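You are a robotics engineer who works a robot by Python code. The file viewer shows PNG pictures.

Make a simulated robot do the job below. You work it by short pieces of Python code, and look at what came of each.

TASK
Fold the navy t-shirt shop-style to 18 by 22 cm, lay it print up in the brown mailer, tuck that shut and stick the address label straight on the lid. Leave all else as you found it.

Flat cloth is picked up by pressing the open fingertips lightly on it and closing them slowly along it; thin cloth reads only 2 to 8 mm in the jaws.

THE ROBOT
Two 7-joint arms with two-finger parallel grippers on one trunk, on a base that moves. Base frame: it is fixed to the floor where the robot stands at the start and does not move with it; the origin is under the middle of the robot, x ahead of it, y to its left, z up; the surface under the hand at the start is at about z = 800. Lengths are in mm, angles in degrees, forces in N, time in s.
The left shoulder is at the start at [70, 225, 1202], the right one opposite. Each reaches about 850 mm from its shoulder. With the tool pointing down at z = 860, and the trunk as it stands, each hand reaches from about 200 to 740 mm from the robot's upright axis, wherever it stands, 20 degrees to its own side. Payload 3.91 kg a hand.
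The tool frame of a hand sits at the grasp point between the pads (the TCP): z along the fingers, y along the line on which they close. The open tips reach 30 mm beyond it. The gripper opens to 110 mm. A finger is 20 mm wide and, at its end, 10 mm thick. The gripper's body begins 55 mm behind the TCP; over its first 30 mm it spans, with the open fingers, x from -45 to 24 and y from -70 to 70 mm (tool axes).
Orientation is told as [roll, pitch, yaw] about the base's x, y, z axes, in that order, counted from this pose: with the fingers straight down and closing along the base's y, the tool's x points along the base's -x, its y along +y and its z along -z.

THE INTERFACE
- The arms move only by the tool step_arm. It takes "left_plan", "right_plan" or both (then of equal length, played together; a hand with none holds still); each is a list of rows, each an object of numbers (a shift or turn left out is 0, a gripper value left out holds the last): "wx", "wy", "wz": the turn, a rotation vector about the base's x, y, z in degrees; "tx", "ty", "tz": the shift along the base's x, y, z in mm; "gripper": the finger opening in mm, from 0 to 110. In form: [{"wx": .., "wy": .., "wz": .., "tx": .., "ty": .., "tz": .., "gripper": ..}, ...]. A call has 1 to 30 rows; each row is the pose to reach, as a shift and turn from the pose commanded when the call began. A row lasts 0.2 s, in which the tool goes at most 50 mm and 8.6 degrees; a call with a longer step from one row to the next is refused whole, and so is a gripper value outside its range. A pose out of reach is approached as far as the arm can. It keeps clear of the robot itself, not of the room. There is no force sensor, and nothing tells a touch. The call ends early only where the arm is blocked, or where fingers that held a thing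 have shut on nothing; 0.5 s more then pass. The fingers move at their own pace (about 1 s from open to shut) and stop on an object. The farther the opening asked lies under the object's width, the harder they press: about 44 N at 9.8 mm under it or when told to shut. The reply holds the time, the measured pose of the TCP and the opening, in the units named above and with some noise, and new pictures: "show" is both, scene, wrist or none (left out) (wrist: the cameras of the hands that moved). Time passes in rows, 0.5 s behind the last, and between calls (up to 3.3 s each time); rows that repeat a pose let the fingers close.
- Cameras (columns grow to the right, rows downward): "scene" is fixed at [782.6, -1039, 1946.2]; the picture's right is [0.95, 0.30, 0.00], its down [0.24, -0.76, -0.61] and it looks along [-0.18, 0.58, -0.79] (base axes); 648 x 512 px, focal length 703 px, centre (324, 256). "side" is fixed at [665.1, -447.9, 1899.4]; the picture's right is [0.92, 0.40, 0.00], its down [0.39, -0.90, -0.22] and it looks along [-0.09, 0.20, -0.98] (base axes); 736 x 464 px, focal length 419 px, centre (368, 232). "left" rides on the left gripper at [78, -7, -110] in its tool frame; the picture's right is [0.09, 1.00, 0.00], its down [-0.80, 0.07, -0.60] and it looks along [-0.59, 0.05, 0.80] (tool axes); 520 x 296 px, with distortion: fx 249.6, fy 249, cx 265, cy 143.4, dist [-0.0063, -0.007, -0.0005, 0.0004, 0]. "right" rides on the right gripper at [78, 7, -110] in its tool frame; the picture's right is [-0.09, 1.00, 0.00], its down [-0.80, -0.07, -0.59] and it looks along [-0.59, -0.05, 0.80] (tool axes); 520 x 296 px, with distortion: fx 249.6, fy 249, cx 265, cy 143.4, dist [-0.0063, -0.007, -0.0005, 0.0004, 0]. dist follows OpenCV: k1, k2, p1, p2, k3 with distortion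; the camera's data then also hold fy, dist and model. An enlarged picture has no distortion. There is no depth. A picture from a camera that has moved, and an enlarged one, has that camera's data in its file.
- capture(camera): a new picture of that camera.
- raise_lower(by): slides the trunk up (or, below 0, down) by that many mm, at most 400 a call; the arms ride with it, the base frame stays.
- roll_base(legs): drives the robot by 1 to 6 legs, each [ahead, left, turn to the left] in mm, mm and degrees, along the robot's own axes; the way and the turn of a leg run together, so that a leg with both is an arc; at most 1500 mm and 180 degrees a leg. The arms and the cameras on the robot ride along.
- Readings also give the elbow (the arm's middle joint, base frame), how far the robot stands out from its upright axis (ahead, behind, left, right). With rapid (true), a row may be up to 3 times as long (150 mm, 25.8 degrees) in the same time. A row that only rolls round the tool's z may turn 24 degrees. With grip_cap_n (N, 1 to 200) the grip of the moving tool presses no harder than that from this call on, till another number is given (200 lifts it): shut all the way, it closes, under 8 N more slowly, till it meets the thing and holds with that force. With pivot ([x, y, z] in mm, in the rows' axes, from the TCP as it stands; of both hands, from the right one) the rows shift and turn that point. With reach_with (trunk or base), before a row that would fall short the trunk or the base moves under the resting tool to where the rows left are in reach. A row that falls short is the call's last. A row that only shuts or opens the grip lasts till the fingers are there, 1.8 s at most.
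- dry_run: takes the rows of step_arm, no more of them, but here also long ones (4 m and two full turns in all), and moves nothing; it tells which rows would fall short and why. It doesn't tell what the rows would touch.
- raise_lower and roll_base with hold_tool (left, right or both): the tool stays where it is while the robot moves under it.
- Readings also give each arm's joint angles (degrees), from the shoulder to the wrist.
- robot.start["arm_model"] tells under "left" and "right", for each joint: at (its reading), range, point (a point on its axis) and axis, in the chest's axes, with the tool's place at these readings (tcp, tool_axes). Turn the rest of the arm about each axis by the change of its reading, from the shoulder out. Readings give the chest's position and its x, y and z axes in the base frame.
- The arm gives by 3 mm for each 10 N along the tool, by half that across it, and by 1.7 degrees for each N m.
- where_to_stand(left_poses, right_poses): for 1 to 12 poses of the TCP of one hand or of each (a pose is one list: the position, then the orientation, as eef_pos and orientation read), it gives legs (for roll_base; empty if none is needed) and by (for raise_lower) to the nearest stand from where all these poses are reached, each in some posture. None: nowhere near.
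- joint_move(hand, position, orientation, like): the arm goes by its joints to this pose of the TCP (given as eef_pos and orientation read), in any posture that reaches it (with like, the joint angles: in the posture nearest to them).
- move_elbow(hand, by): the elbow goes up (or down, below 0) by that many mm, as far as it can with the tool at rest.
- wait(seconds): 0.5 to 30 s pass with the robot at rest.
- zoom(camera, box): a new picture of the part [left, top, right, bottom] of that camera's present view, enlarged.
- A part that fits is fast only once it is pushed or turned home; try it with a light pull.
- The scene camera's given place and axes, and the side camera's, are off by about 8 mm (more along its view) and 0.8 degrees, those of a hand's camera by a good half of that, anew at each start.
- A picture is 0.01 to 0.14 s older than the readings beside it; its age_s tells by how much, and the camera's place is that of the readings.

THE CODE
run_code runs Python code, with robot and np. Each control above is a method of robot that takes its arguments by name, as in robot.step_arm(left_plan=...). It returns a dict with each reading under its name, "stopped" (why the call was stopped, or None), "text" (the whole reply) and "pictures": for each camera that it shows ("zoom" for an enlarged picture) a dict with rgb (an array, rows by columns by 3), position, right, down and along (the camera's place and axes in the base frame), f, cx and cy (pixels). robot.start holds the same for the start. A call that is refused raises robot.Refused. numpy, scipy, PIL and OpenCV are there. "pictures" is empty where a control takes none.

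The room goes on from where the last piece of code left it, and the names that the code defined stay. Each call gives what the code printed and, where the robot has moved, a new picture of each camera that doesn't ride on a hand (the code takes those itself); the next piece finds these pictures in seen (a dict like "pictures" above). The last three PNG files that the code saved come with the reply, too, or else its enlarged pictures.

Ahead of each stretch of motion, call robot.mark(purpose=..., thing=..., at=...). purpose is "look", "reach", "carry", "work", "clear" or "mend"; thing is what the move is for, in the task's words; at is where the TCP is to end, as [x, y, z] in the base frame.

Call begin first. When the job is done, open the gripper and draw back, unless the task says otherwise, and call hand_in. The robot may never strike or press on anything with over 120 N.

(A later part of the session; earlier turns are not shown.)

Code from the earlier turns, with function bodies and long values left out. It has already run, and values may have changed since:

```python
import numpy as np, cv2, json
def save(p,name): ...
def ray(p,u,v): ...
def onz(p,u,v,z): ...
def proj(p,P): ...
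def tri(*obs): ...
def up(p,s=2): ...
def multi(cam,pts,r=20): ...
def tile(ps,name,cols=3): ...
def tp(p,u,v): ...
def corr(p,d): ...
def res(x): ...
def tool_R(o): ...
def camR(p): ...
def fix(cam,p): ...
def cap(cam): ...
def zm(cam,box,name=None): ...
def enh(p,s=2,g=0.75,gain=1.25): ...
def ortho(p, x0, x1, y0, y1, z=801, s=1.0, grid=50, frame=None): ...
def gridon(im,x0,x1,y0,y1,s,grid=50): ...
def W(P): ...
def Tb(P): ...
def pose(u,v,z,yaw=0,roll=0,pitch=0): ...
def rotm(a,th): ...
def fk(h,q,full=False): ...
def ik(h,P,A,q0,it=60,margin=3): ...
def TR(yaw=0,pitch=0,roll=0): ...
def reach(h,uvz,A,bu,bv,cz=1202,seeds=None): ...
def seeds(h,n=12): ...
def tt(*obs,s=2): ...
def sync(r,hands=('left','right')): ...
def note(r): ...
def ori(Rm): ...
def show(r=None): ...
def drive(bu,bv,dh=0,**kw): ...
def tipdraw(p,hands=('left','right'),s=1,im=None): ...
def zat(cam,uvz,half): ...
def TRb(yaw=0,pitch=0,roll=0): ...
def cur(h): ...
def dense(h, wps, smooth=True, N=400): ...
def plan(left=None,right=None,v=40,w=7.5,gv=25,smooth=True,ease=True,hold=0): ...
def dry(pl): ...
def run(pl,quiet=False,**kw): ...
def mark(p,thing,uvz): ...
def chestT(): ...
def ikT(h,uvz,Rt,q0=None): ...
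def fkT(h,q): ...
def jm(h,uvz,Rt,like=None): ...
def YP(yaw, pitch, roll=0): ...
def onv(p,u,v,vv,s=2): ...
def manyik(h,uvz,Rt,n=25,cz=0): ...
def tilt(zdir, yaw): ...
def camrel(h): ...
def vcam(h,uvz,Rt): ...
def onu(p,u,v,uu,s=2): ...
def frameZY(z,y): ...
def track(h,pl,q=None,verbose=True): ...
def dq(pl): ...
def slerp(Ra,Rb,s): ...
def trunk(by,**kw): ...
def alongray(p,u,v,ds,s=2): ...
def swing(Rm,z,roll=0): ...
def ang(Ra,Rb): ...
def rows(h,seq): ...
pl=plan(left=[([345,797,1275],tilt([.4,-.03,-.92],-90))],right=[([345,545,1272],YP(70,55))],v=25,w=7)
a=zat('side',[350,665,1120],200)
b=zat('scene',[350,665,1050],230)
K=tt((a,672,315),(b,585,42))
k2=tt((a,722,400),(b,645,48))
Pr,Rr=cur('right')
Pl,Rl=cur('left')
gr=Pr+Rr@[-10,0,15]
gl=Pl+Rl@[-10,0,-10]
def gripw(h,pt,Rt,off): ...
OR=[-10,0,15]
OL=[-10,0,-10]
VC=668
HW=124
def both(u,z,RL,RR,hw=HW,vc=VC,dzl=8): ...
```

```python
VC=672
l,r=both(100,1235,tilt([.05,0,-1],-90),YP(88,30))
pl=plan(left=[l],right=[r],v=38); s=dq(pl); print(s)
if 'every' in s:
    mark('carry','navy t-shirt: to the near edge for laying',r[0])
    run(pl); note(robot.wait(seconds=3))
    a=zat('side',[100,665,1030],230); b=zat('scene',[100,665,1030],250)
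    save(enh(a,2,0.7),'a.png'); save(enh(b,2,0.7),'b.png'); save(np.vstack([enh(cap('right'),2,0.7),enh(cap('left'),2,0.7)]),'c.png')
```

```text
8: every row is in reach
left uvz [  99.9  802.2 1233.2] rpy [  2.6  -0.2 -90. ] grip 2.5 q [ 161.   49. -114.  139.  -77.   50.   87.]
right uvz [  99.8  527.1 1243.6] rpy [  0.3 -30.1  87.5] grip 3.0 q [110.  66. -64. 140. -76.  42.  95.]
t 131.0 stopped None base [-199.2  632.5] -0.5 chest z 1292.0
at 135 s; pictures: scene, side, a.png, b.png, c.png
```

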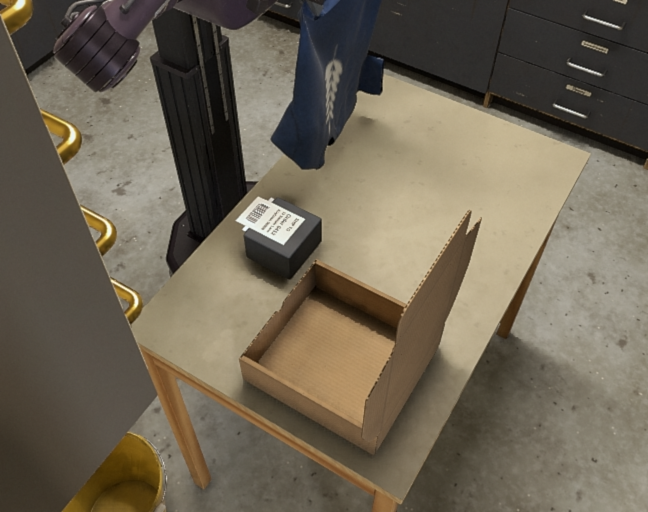

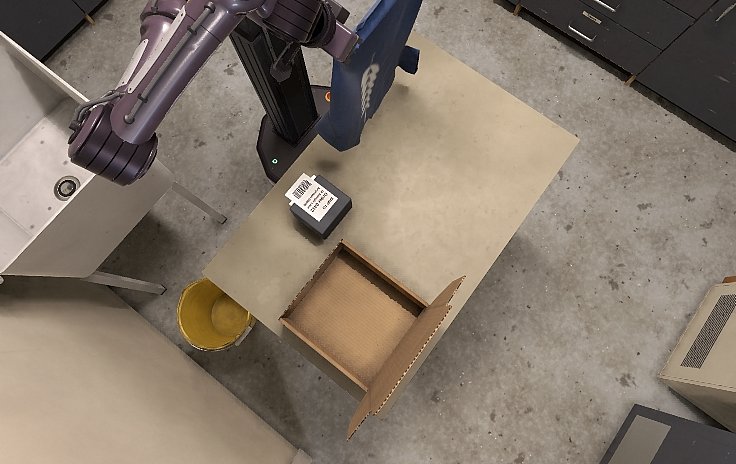

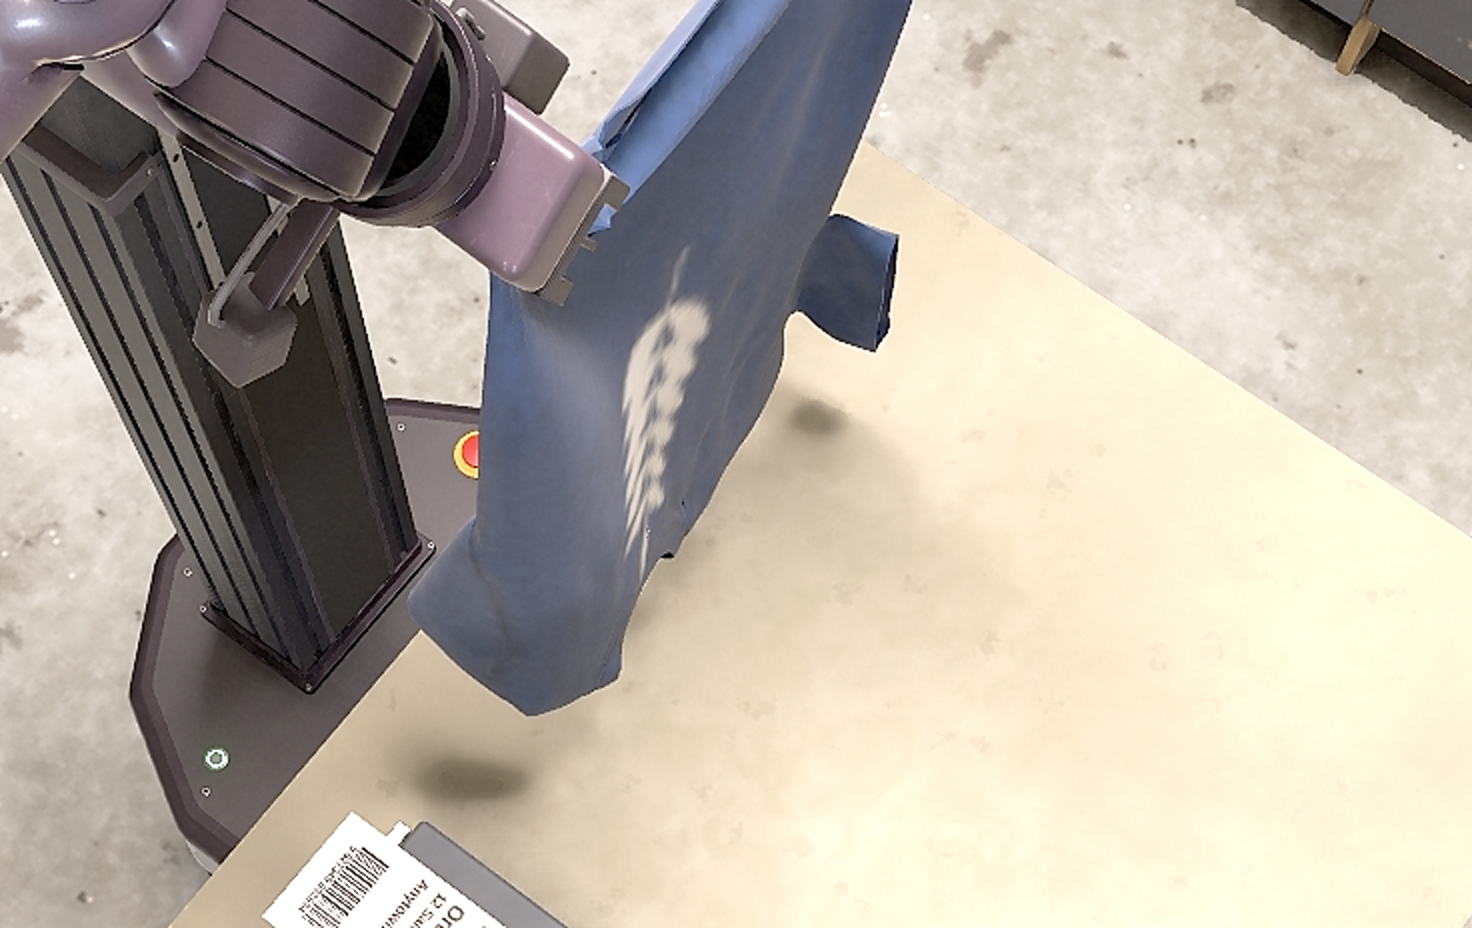

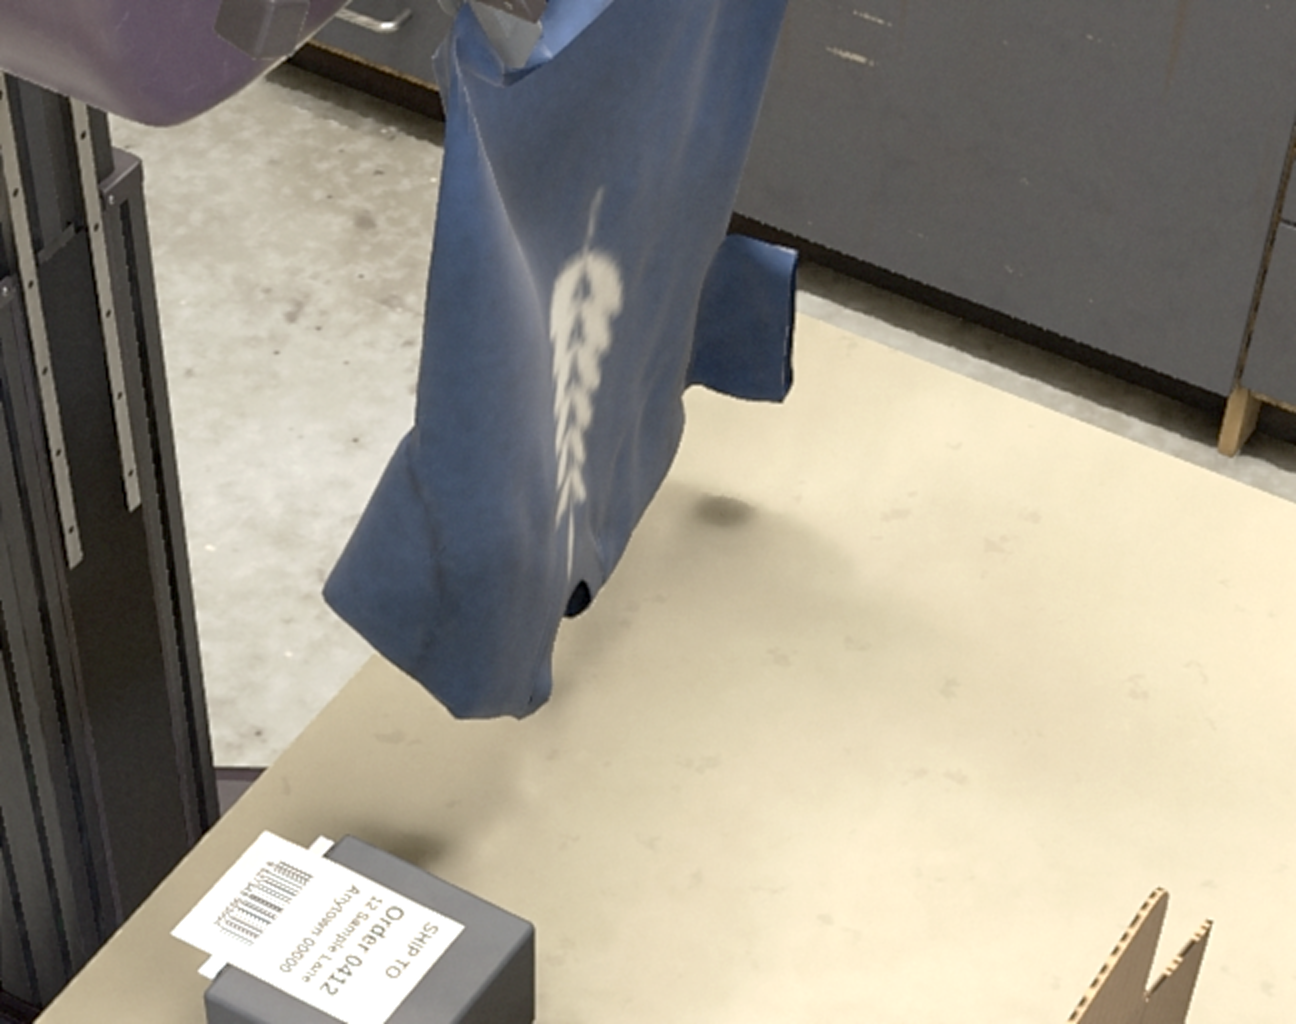

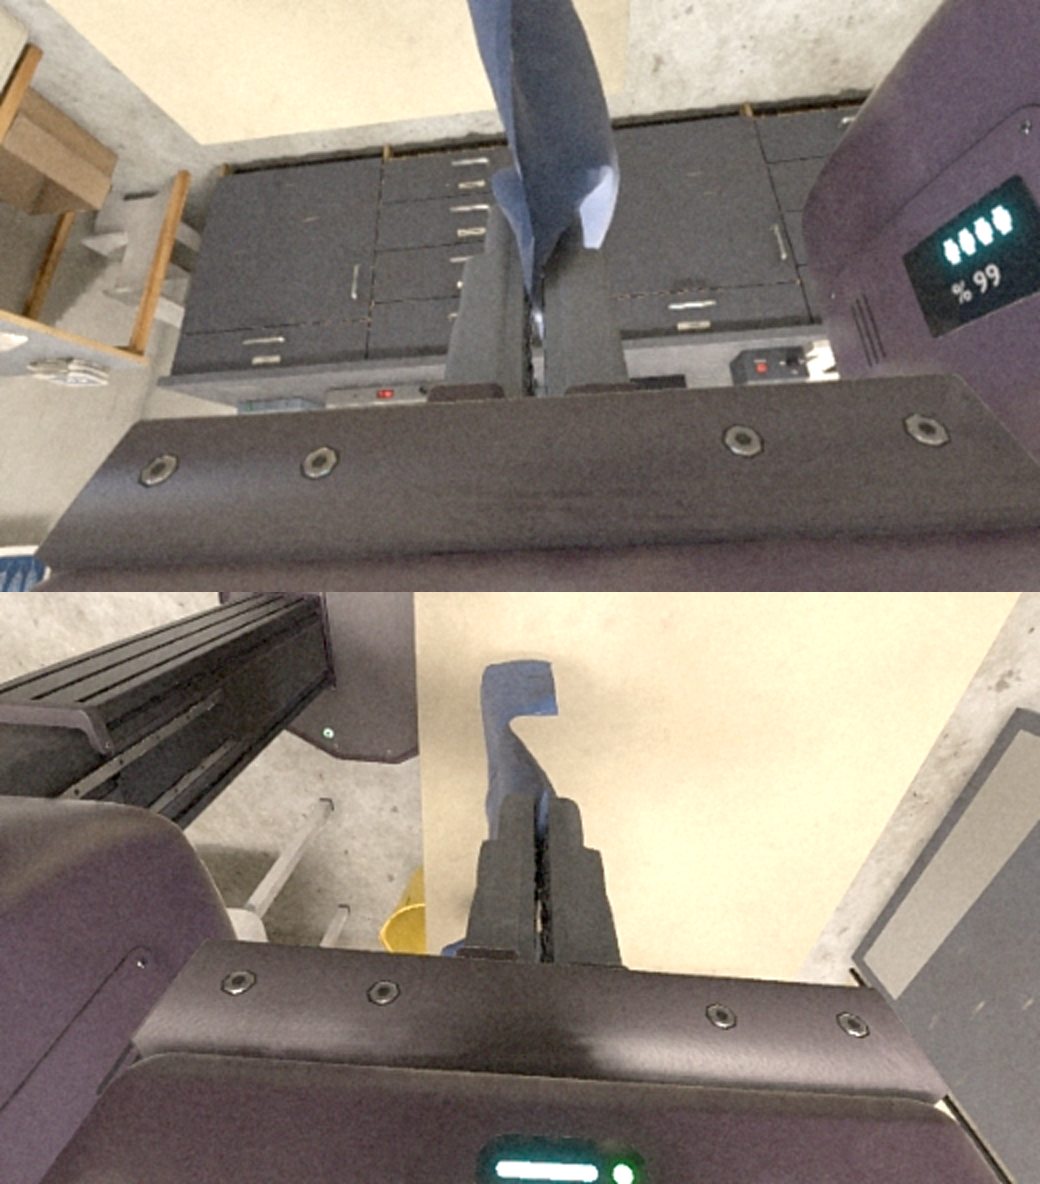

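```python
print('B cuff top',tt((a,876,351),(b,783,402)),'B cuff under',tt((a,898,235),(b,797,251)),'B armpit',tt((a,838,214),(b,735,235)),'B shoulder',tt((a,795,312),(b,692,385)))
print('A shoulder',tt((a,530,715),(b,458,718)),'A neck',tt((a,617,682),(b,530,716)),'A cuff',tt((a,408,603),(b,323,595)),'A armpit',tt((a,475,520),(b,416,425)),'collar',tt((a,672,557),(b,575,617)))
print('print',tt((a,687,248),(b,600,188)),tt((a,641,578),(b,570,570)))
save(enh(zm('side',[335,0,440,80]),2,0.7),'a.png')
```

```text
B cuff top (array([132.8, 761.7, 885.1]), [0.5, 0.5]) B cuff under (array([129.2, 770.7, 976.5]), [0.4, 0.4]) B armpit (array([ 99. , 757.8, 982.8]), [0.1, 0.1]) B shoulder (array([ 76.8, 760.9, 872.9]), [0.3, 0.3])
A shoulder (array([114.9, 464.2, 892.8]), [0.4, 0.4]) A neck (array([124.4, 522. , 847.9]), [4.0, 4.0]) A cuff (array([ 40. , 461.3, 939.8]), [0.1, 0.1]) A armpit (array([  86. ,  478.9, 1053.2]), [0.7, 0.7]) collar (array([ 97.7, 609.7, 831.8]), [3.7, 3.7])
print (array([  89.7,  636. , 1083.4]), [0.8, 0.8]) (array([124.3, 552.8, 924.6]), [0.1, 0.1])
at 135 s; pictures: a.png
```

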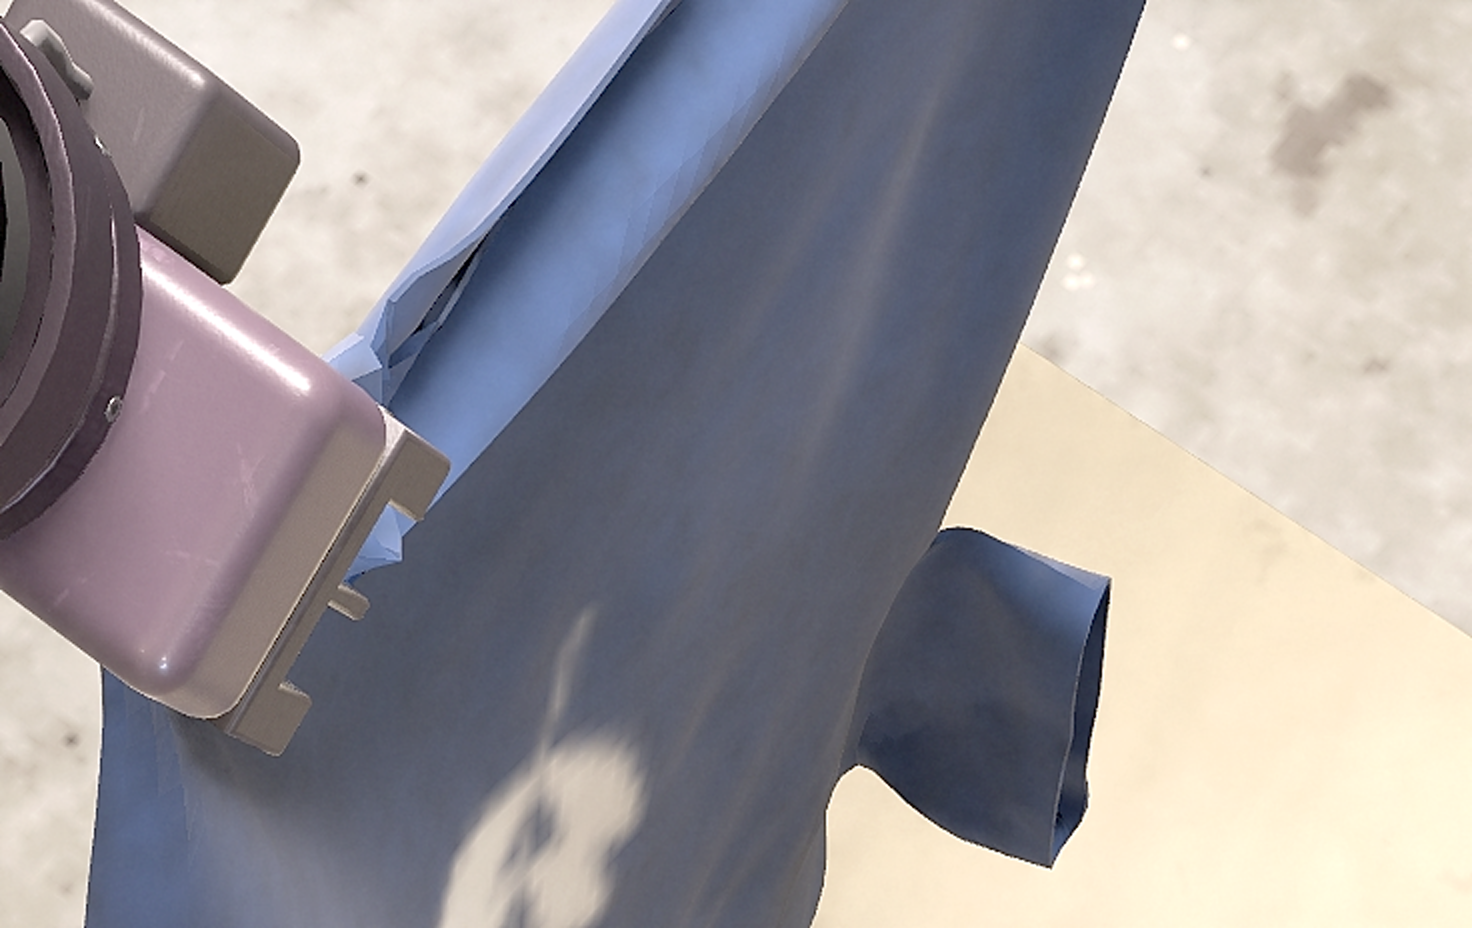

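```python
def both(u,z,RL,RR,vc,du=0,dz=0,hw=126): return (gripw('left',[u+du/2,vc+hw,z+dz/2],RL,OL),RL),(gripw('right',[u-du/2,vc-hw,z-dz/2],RR,OR),RR)
l,r=both(100,1240,tilt([.05,0,-1],-90),YP(88,35),690,dz=62)
pl=plan(left=[l],right=[r],v=20); s=dq(pl); print(s)
if 'every' in s:
    mark('carry','navy t-shirt: hang it upright',r[0])
    run(pl); note(robot.wait(seconds=3))
    a=zat('side',[100,685,1030],230); b=zat('scene',[100,685,1030],250)
    save(enh(a,2,0.7),'a.png'); save(enh(b,2,0.7),'b.png'); save(np.vstack([enh(zm('right',[180,0,380,190]),2,0.6),enh(zm('left',[170,0,370,190]),2,0.6)]),'c.png')
```

```text
2: every row is in reach
left uvz [  99.6  826.1 1261.4] rpy [  2.6  -0.2 -90.1] grip 2.5 q [ 167.   51. -117.  136.  -84.   54.   77.]
right uvz [  98.8  547.7 1217. ] rpy [  0.1 -35.1  87.7] grip 3.0 q [103.  69. -66. 144. -67.  35.  97.]
t 136.1 stopped None base [-199.2  632.5] -0.5 chest z 1292.5
at 139 s; pictures: scene, side, a.png, b.png, c.png
```

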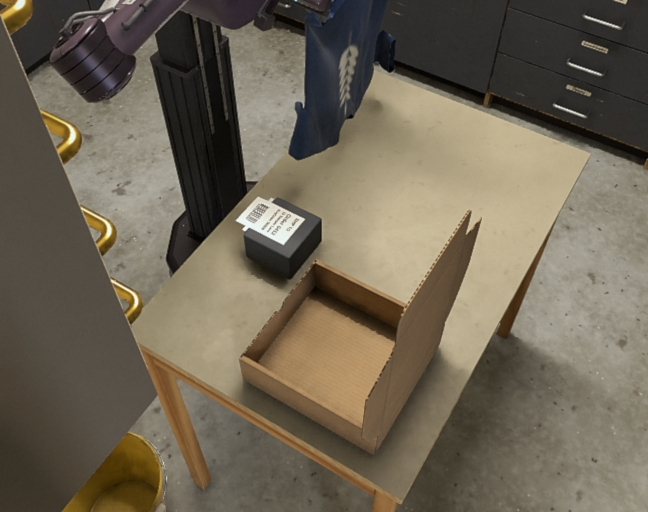

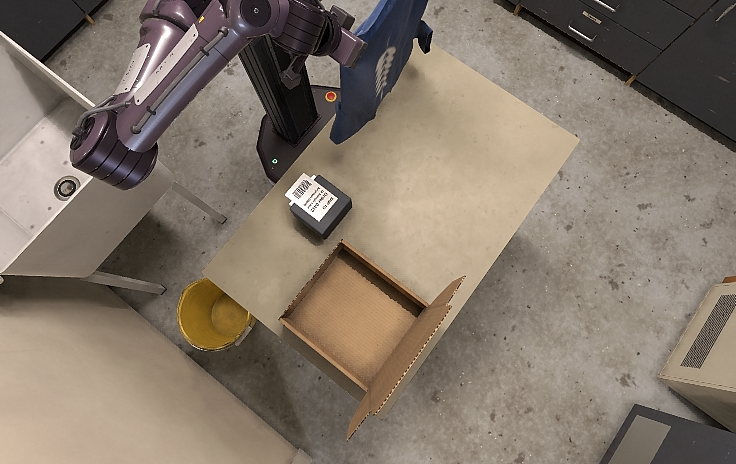

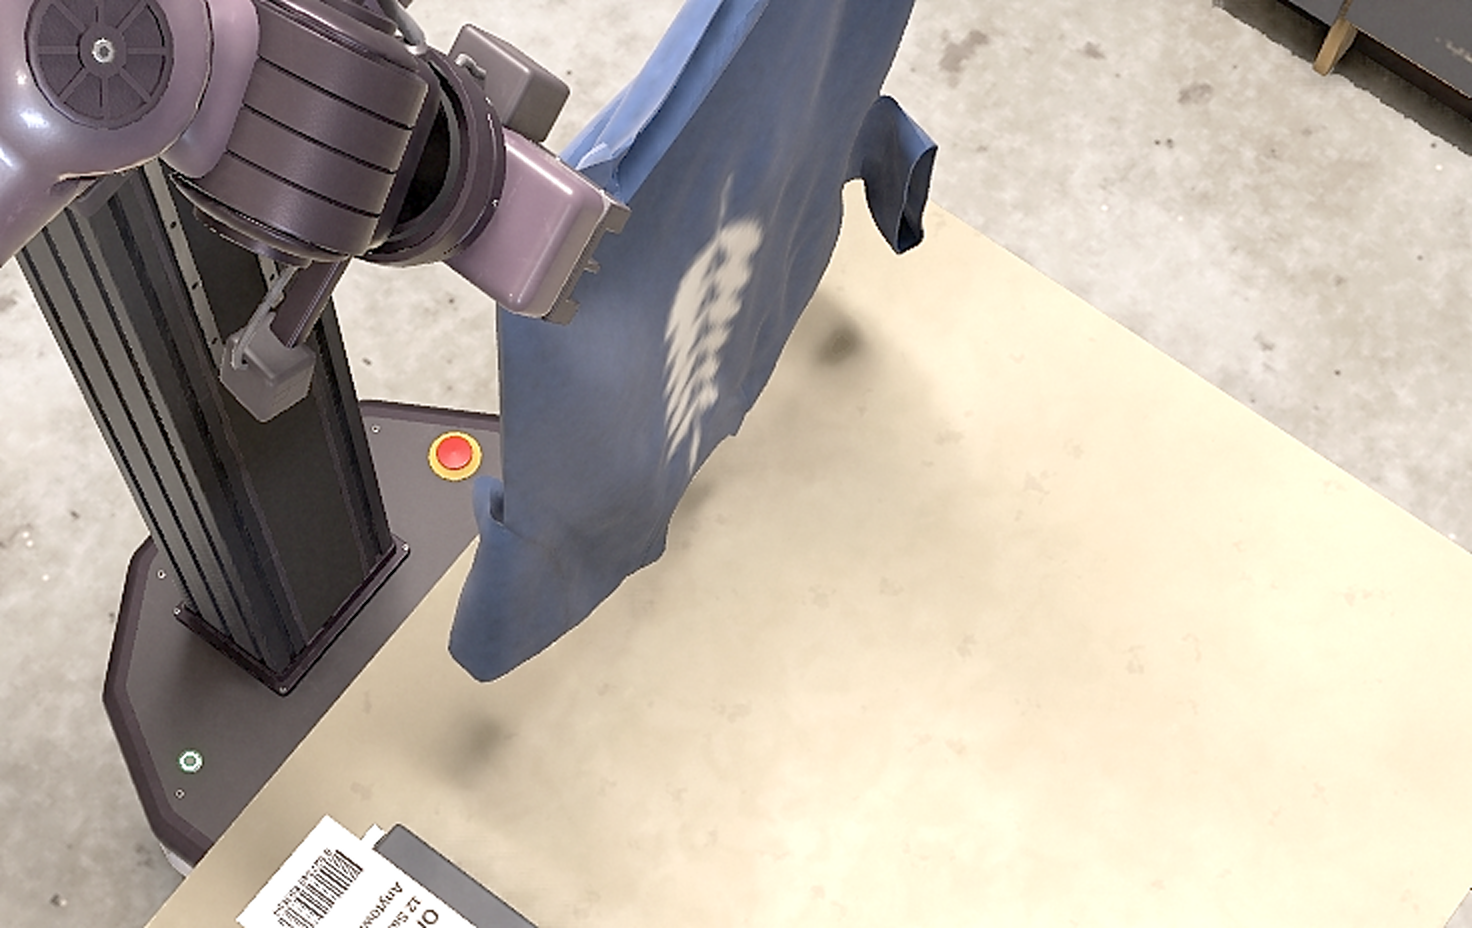

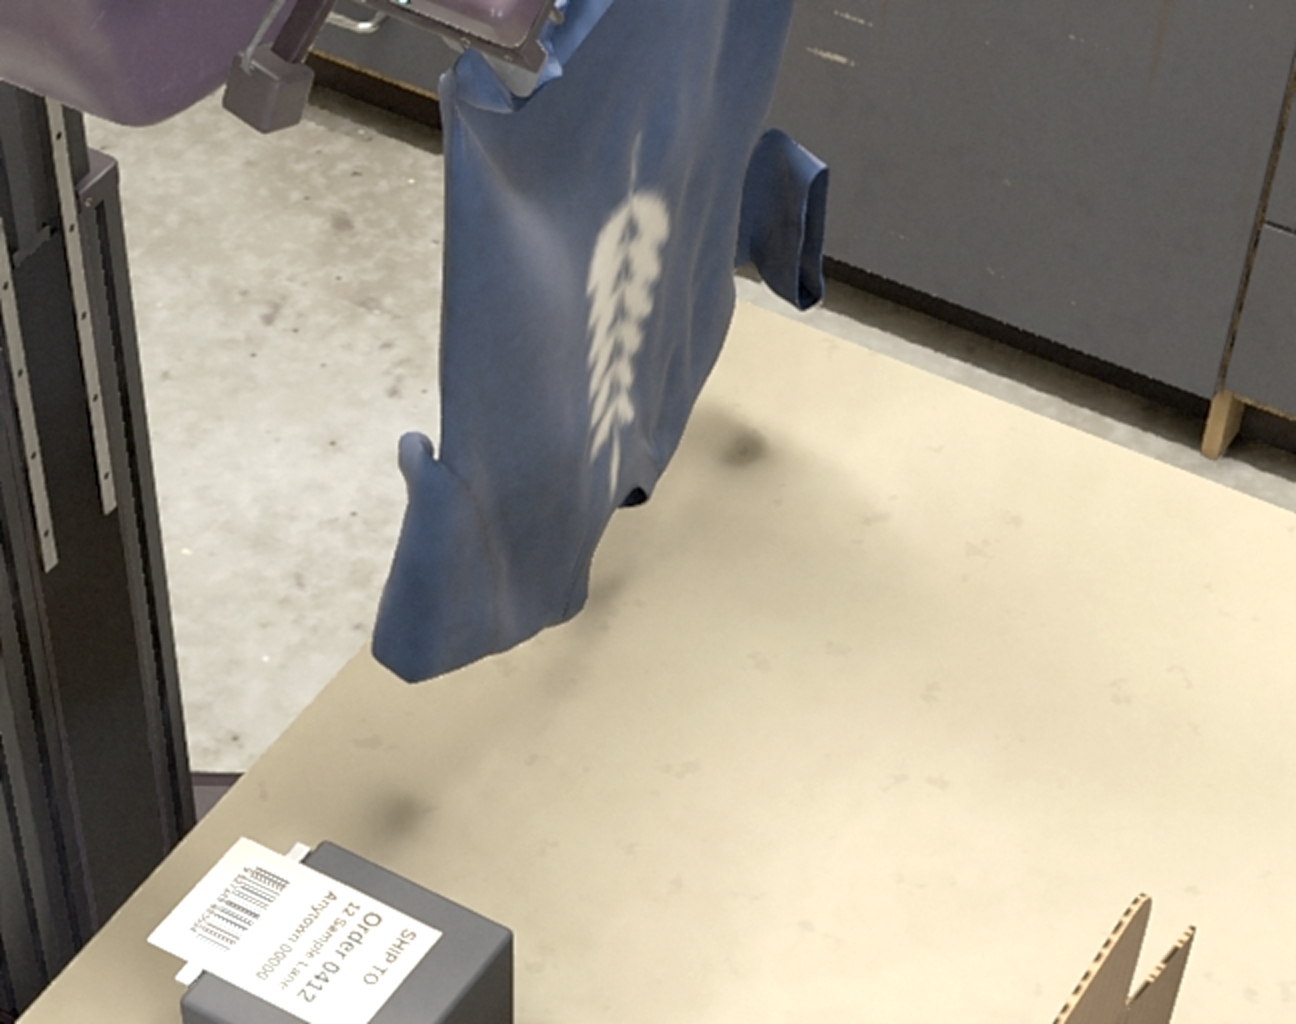

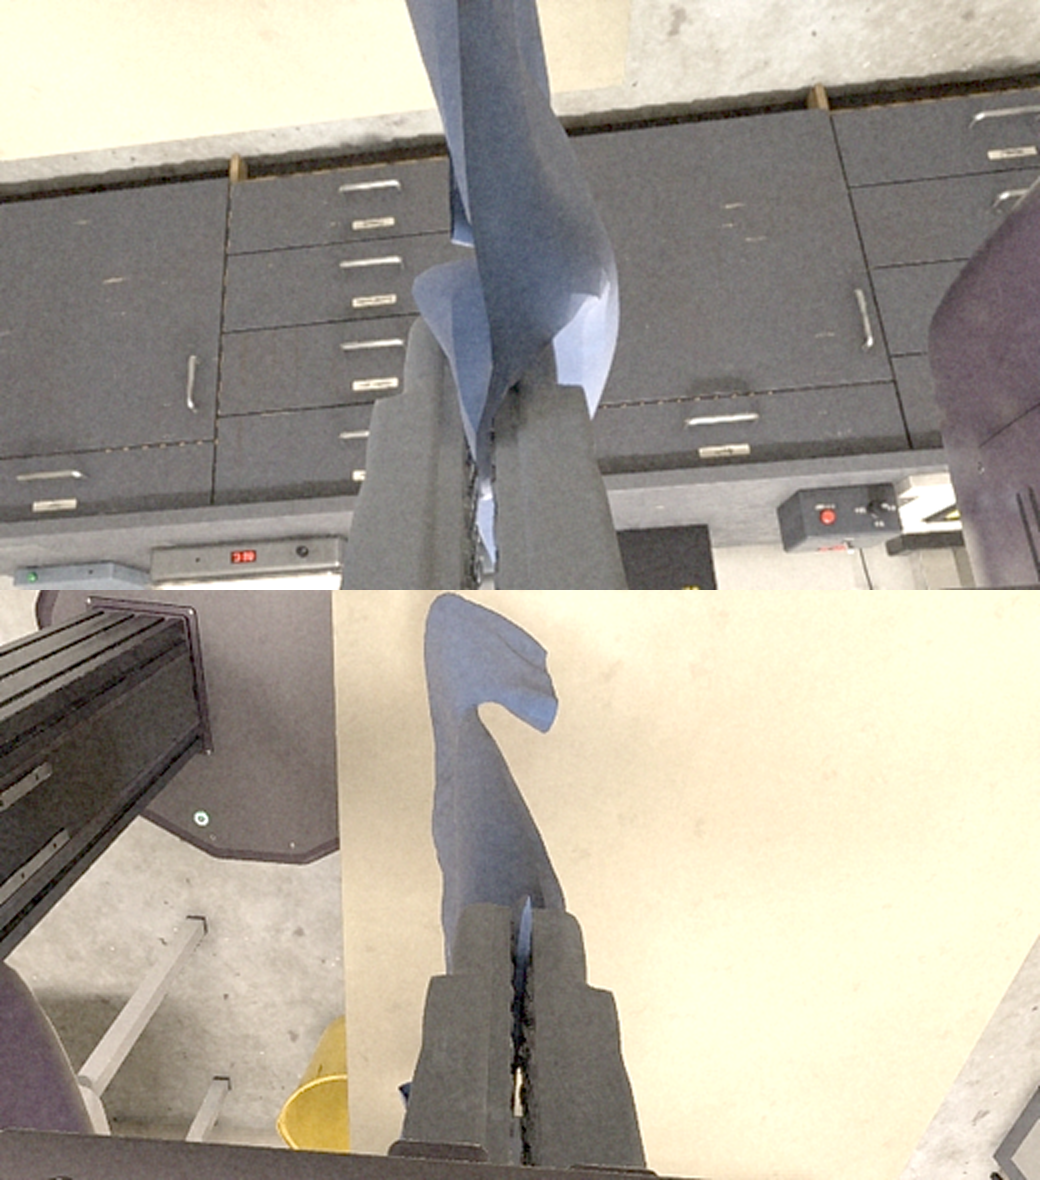

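```python
print('B cuff top',tt((a,902,253),(b,803,310)),'B under',tt((a,937,146),(b,828,167)),'B armpit',tt((a,886,96),(b,773,130)),'B sh',tt((a,850,181),(b,745,265)))
print('neck',tt((a,738,433),(b,648,497)),tt((a,664,552),(b,583,608)),'A cuff',tt((a,487,682),(b,413,683)),'A armpit',tt((a,503,522),(b,439,460)))
RLv=tilt([.05,0,-1],-90)
# (u of left grip, z of left grip, vc, drag fraction, RL, RR)
def stage(u,z,vc,th,RL,RR):
    d=62; du=d*np.sin(np.radians(th)); dz=d*np.cos(np.radians(th))
    return both(u-du/2,z-dz/2,RL,RR,vc,du=du,dz=dz)
RRl=YP(60,42,60); print(RRl.round(2), YP(60,42,-60).round(2))
```

```text
B cuff top (array([125.7, 815.4, 908.7]), [0.4, 0.4]) B under (array([ 132.2,  816.7, 1001.3]), [0.7, 0.7]) B armpit (array([  97. ,  819.8, 1008.7]), [0.2, 0.2]) B sh (array([ 74.1, 840.9, 901.2]), [1.5, 1.5])
neck (array([100.7, 697.1, 853.8]), [1.1, 1.1]) (array([108.8, 615.5, 842.8]), [0.8, 0.8]) A cuff (array([ 98.3, 470.5, 905.7]), [0.7, 0.7]) A armpit (array([  90.5,  508.6, 1014.4]), [0.4, 0.4])
[[-0.94 -0.11  0.33]
 [ 0.11  0.81  0.58]
 [-0.33  0.58 -0.74]] [[ 0.56 -0.75  0.33]
 [-0.75 -0.31  0.58]
 [-0.33 -0.58 -0.74]]
at 139 s; pictures: none, as the robot has not moved
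```

```python
RR0=YP(88,35)
St=[stage(100,1238,733,0,RLv,RR0),stage(128,1170,728,3,RLv,RR0),stage(160,1135,640,8,RLv,swing(RR0,RR0[:,2],5))]
pl=plan(left=[s[0] for s in St],right=[s[1] for s in St],v=24); s=dq(pl); print(s)
if 'every' in s:
    mark('carry','navy t-shirt: lay it print down',St[-1][1][0])
    run(pl)
    a=zat('side',[120,700,900],200); b=zat('scene',[120,680,900],200)
    save(enh(a,2,0.7),'a.png'); save(enh(b,2,0.7),'b.png'); save(np.vstack([enh(cap('right'),2,0.7),enh(cap('left'),2,0.7)]),'c.png')
```

```text
12: left (row 2: joint 1, 5 at its end (1 is at the shoulder); short by 21.0 mm
at 139 s; pictures: scene, side
```

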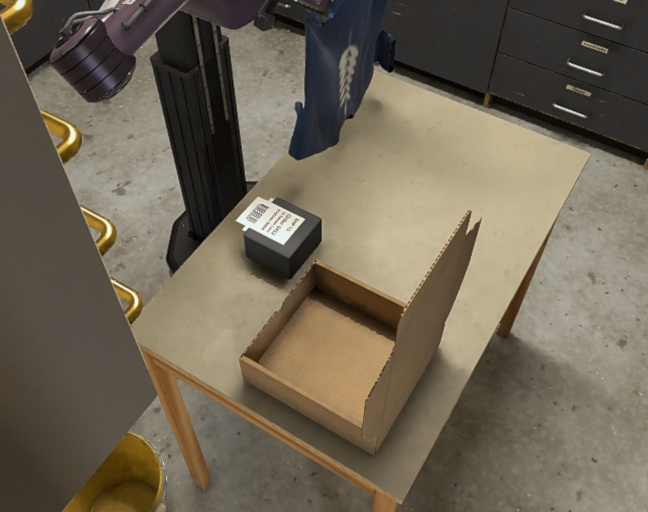

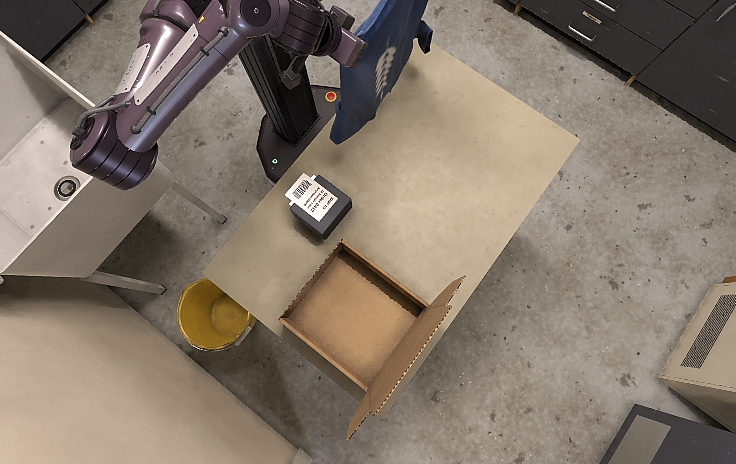

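```python
for du,vc0,zd in((20,728,[.15,0,-1]),(35,728,[.15,0,-1]),(25,720,[.15,.1,-1]),(45,728,[.2,0,-1]),(25,715,[.2,-.1,-1])):
    RLv=tilt(zd,-90)
    St=[stage(100+du,1238,vc0,0,RLv,RR0),stage(125+du,1170,vc0-3,3,RLv,RR0),stage(150+du,1135,640,8,RLv,swing(RR0,RR0[:,2],5))]
    pl=plan(left=[s[0] for s in St],right=[s[1] for s in St],v=24); print(du,vc0,zd,dq(pl))
```

```text
20 728 [0.15, 0, -1] 11: left (row 2: joint 1, 5 at its end (1 is at the shoulder); short by 12.0 mm
35 728 [0.15, 0, -1] 12: every row is in reach
25 720 [0.15, 0.1, -1] 11: every row is in reach
45 728 [0.2, 0, -1] 12: every row is in reach
25 715 [0.2, -0.1, -1] 11: every row is in reach
at 139 s; pictures: scene, side
```

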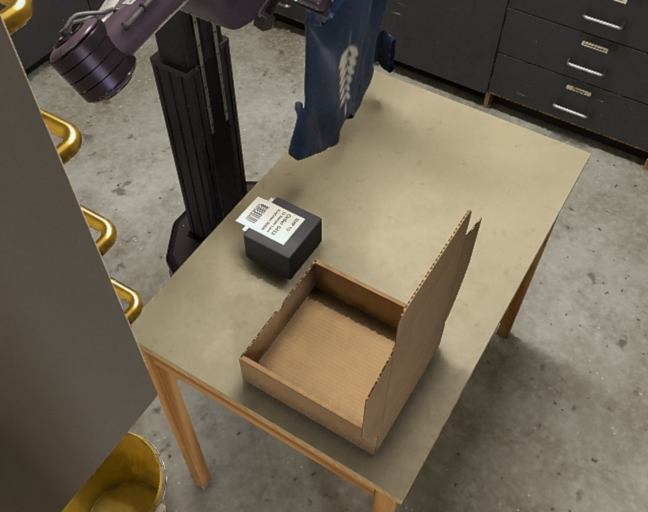

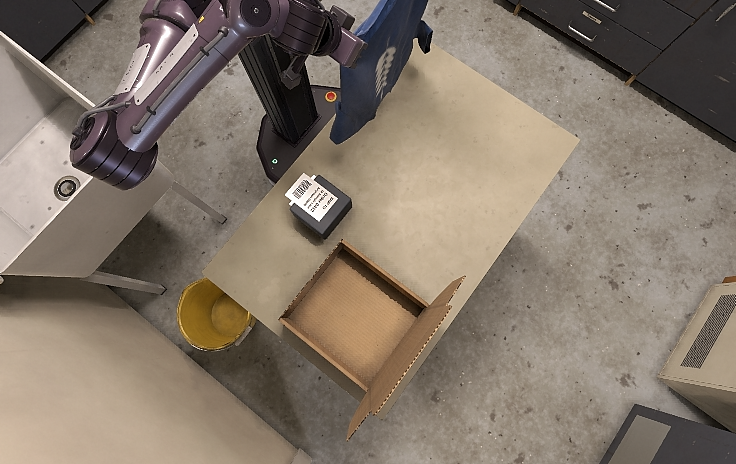

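```python
RLv=tilt([.15,.1,-1],-90)
St=[stage(122,1238,720,0,RLv,RR0),stage(148,1168,718,3,RLv,RR0),stage(175,1132,638,8,RLv,swing(RR0,RR0[:,2],5))]
pl=plan(left=[s[0] for s in St],right=[s[1] for s in St],v=22); s=dq(pl); print(s)
if 'every' in s:
    mark('carry','navy t-shirt: lay it print down',St[-1][1][0])
    run(pl)
    a=zat('side',[120,700,900],200); b=zat('scene',[120,680,900],200)
    save(enh(a,2,0.7),'a.png'); save(enh(b,2,0.7),'b.png'); save(np.vstack([enh(cap('right'),2,0.7),enh(cap('left'),2,0.7)]),'c.png')
```

```text
12: every row is in reach
left uvz [ 175.   774.4 1123. ] rpy [  8.1   5.4 -89.4] grip 2.5 q [ 143.   32. -124.  133.  -65.   22.   94.]
right uvz [ 163.9  494.3 1078. ] rpy [  3.4 -35.2  81.9] grip 3.0 q [ 85.  75. -83. 133. -61.  18.  69.]
t 142.0 stopped None base [-199.2  632.5] -0.5 chest z 1291.6
at 143 s; pictures: scene, side, a.png, b.png, c.png
```

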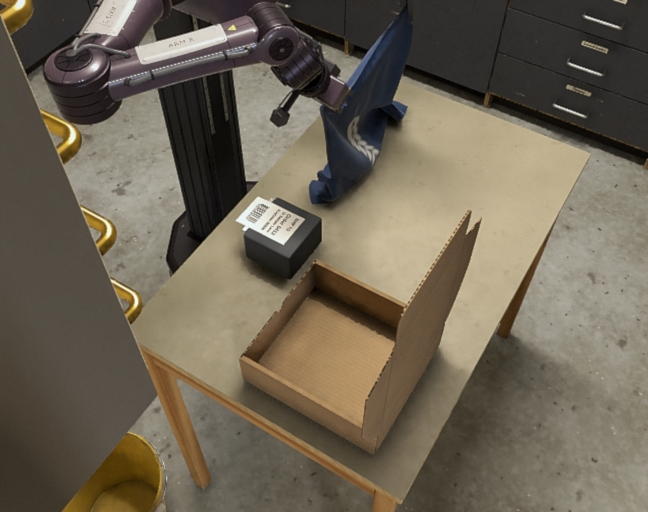

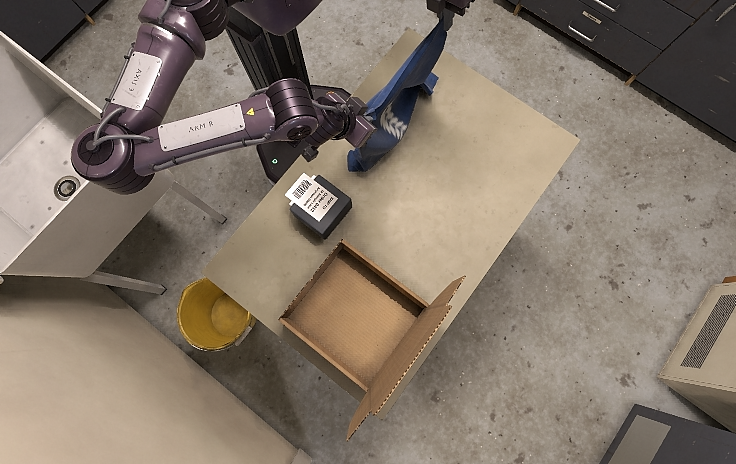

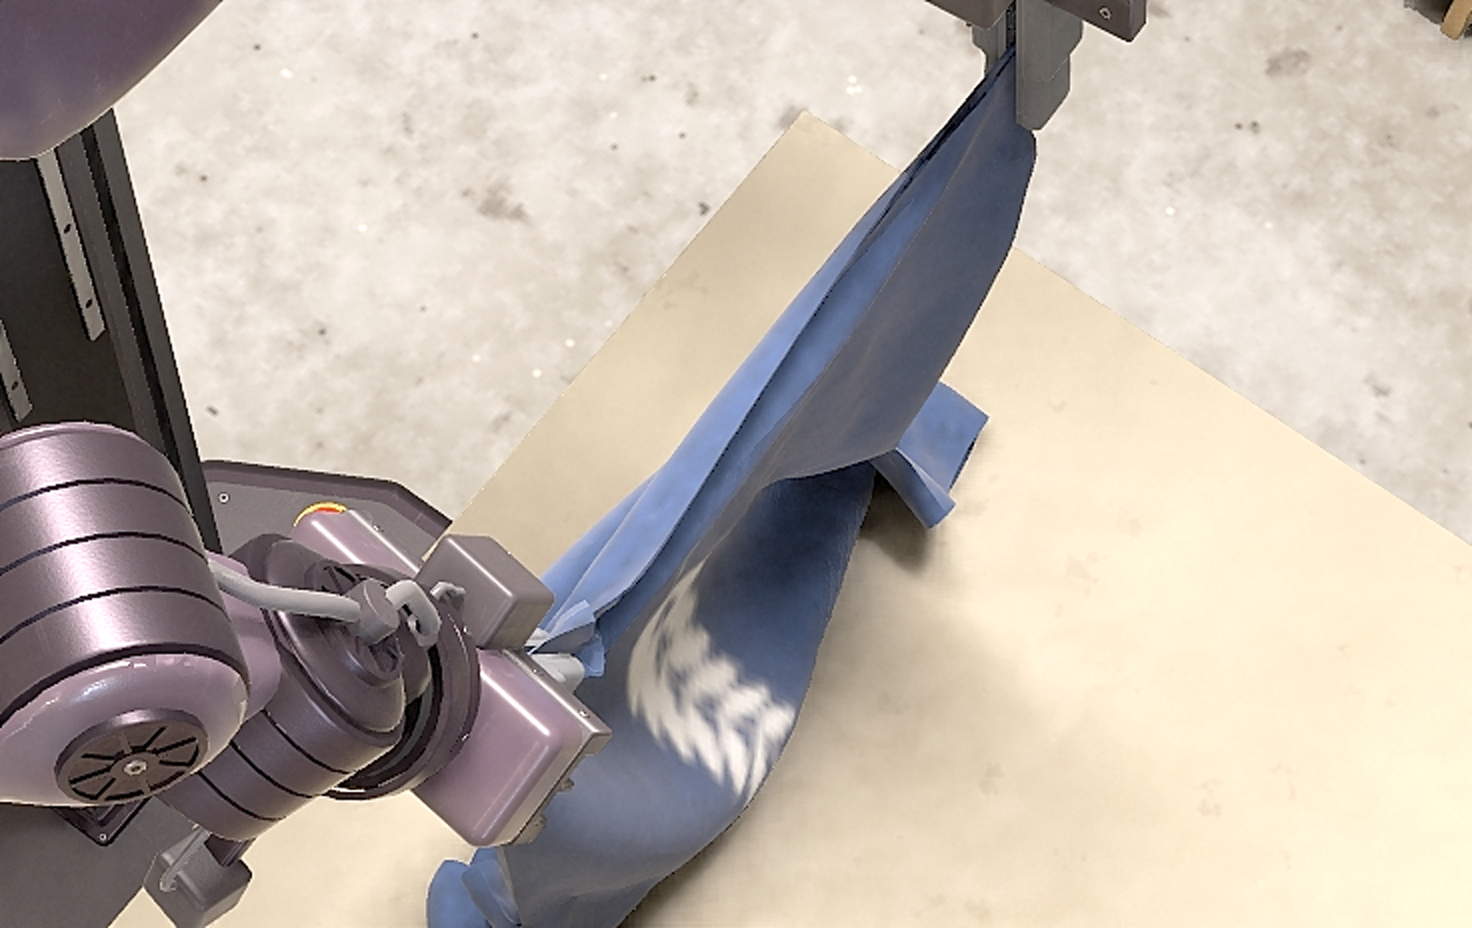

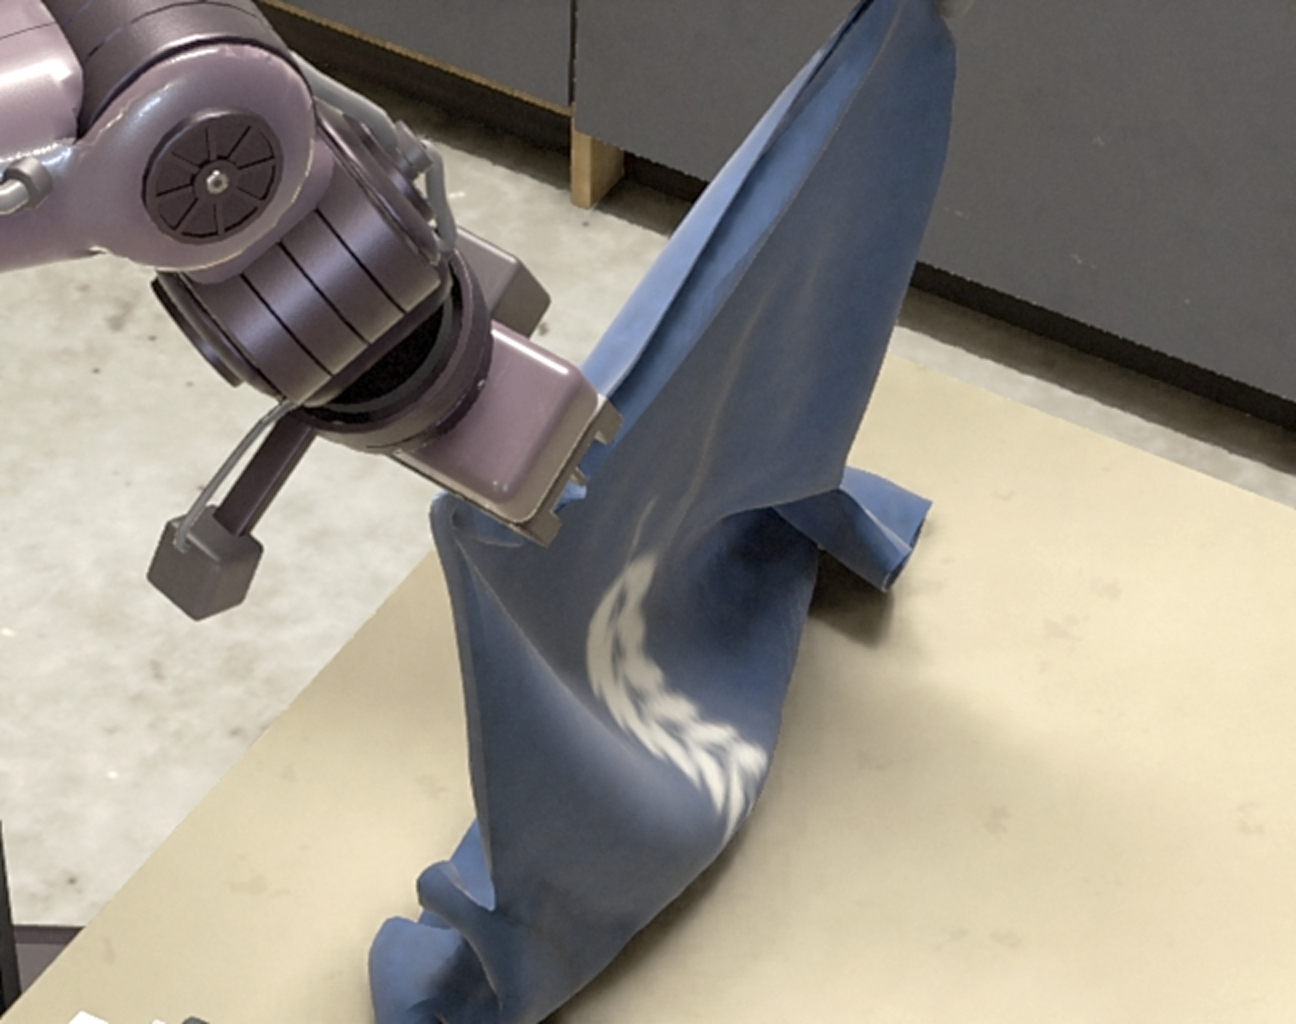

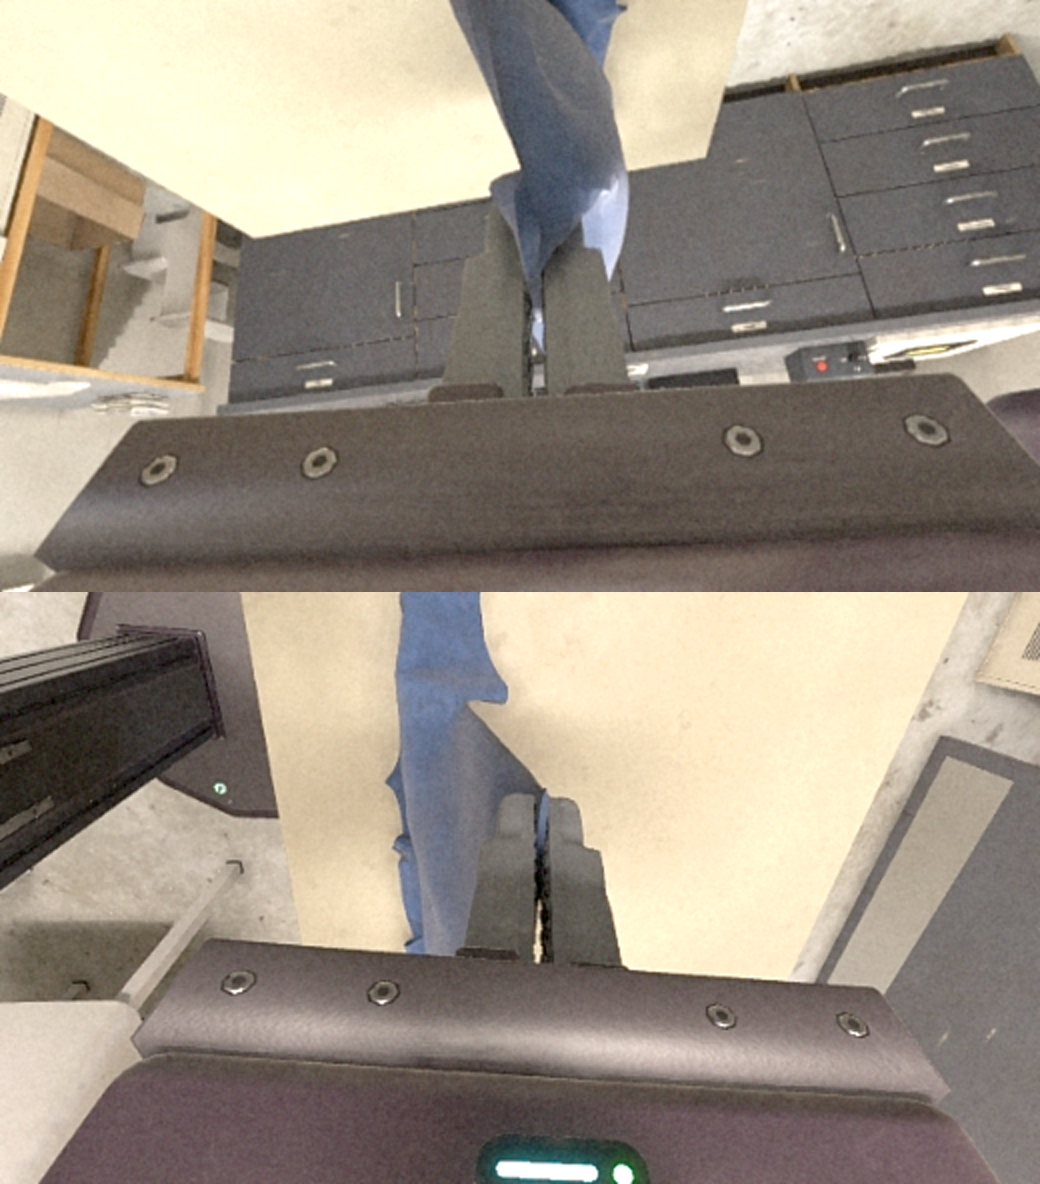

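```python
RLe=tilt([.45,0,-.89],-125); RRe=YP(60,42,60)
Pl,Rl=cur('left'); Pr,Rr=cur('right')
St=[stage(300,1055,652,25,slerp(Rl,RLe,.3),slerp(Rr,RRe,.3)),stage(440,940,662,55,slerp(Rl,RLe,.7),slerp(Rr,RRe,.7))]
le=(gripw('left',[548,790,852],RLe,OL),RLe); re=(gripw('right',[486,538,838],RRe,OR),RRe); print(le[0],re[0])
pl=plan(left=[s[0] for s in St]+[le],right=[s[1] for s in St]+[re],v=32); s=dq(pl); print(s)
print([round(float(np.linalg.norm((a[0]+a[1]@OL)-(b[0]+b[1]@OR)))) for a,b in zip(pl['left'],pl['right'])])
_=track('right',pl)
```

```text
[557.63 798.19 845.66] [471.62 530.42 845.8 ]
17: left (row 17: joint 3 at its end (1 is at the shoulder); short by 11.0 mm a
[260, 260, 260, 260, 260, 259, 259, 259, 259, 259, 260, 259, 259, 259, 259, 260, 260]
0 [ 84.  73. -84. 129. -60.  17.  70.] 0 [ -27.  130. 1283.]
2 [ 80.  68. -86. 120. -55.  14.  74.] 0 [  -2.  141. 1271.]
5 [ 75.  60. -88. 107. -49.  12.  81.] 0 [  31.  162. 1249.]
7 [ 71.  54. -88.  98. -45.  11.  87.] 0 [  49.  179. 1232.]
9 [ 68.  48. -88.  88. -42.  11.  92.] 0 [  67.  200. 1213.]
11 [ 65.  42. -87.  77. -39.  11.  98.] 0 [  83.  225. 1194.]
14 [ 63.  29. -86.  54. -37.  14. 105.] 0 [ 112.  284. 1170.]
16 [ 63.  21. -85.  41. -37.  17. 108.] 0 [ 124.  320. 1163.]
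at 143 s; pictures: scene, side
```

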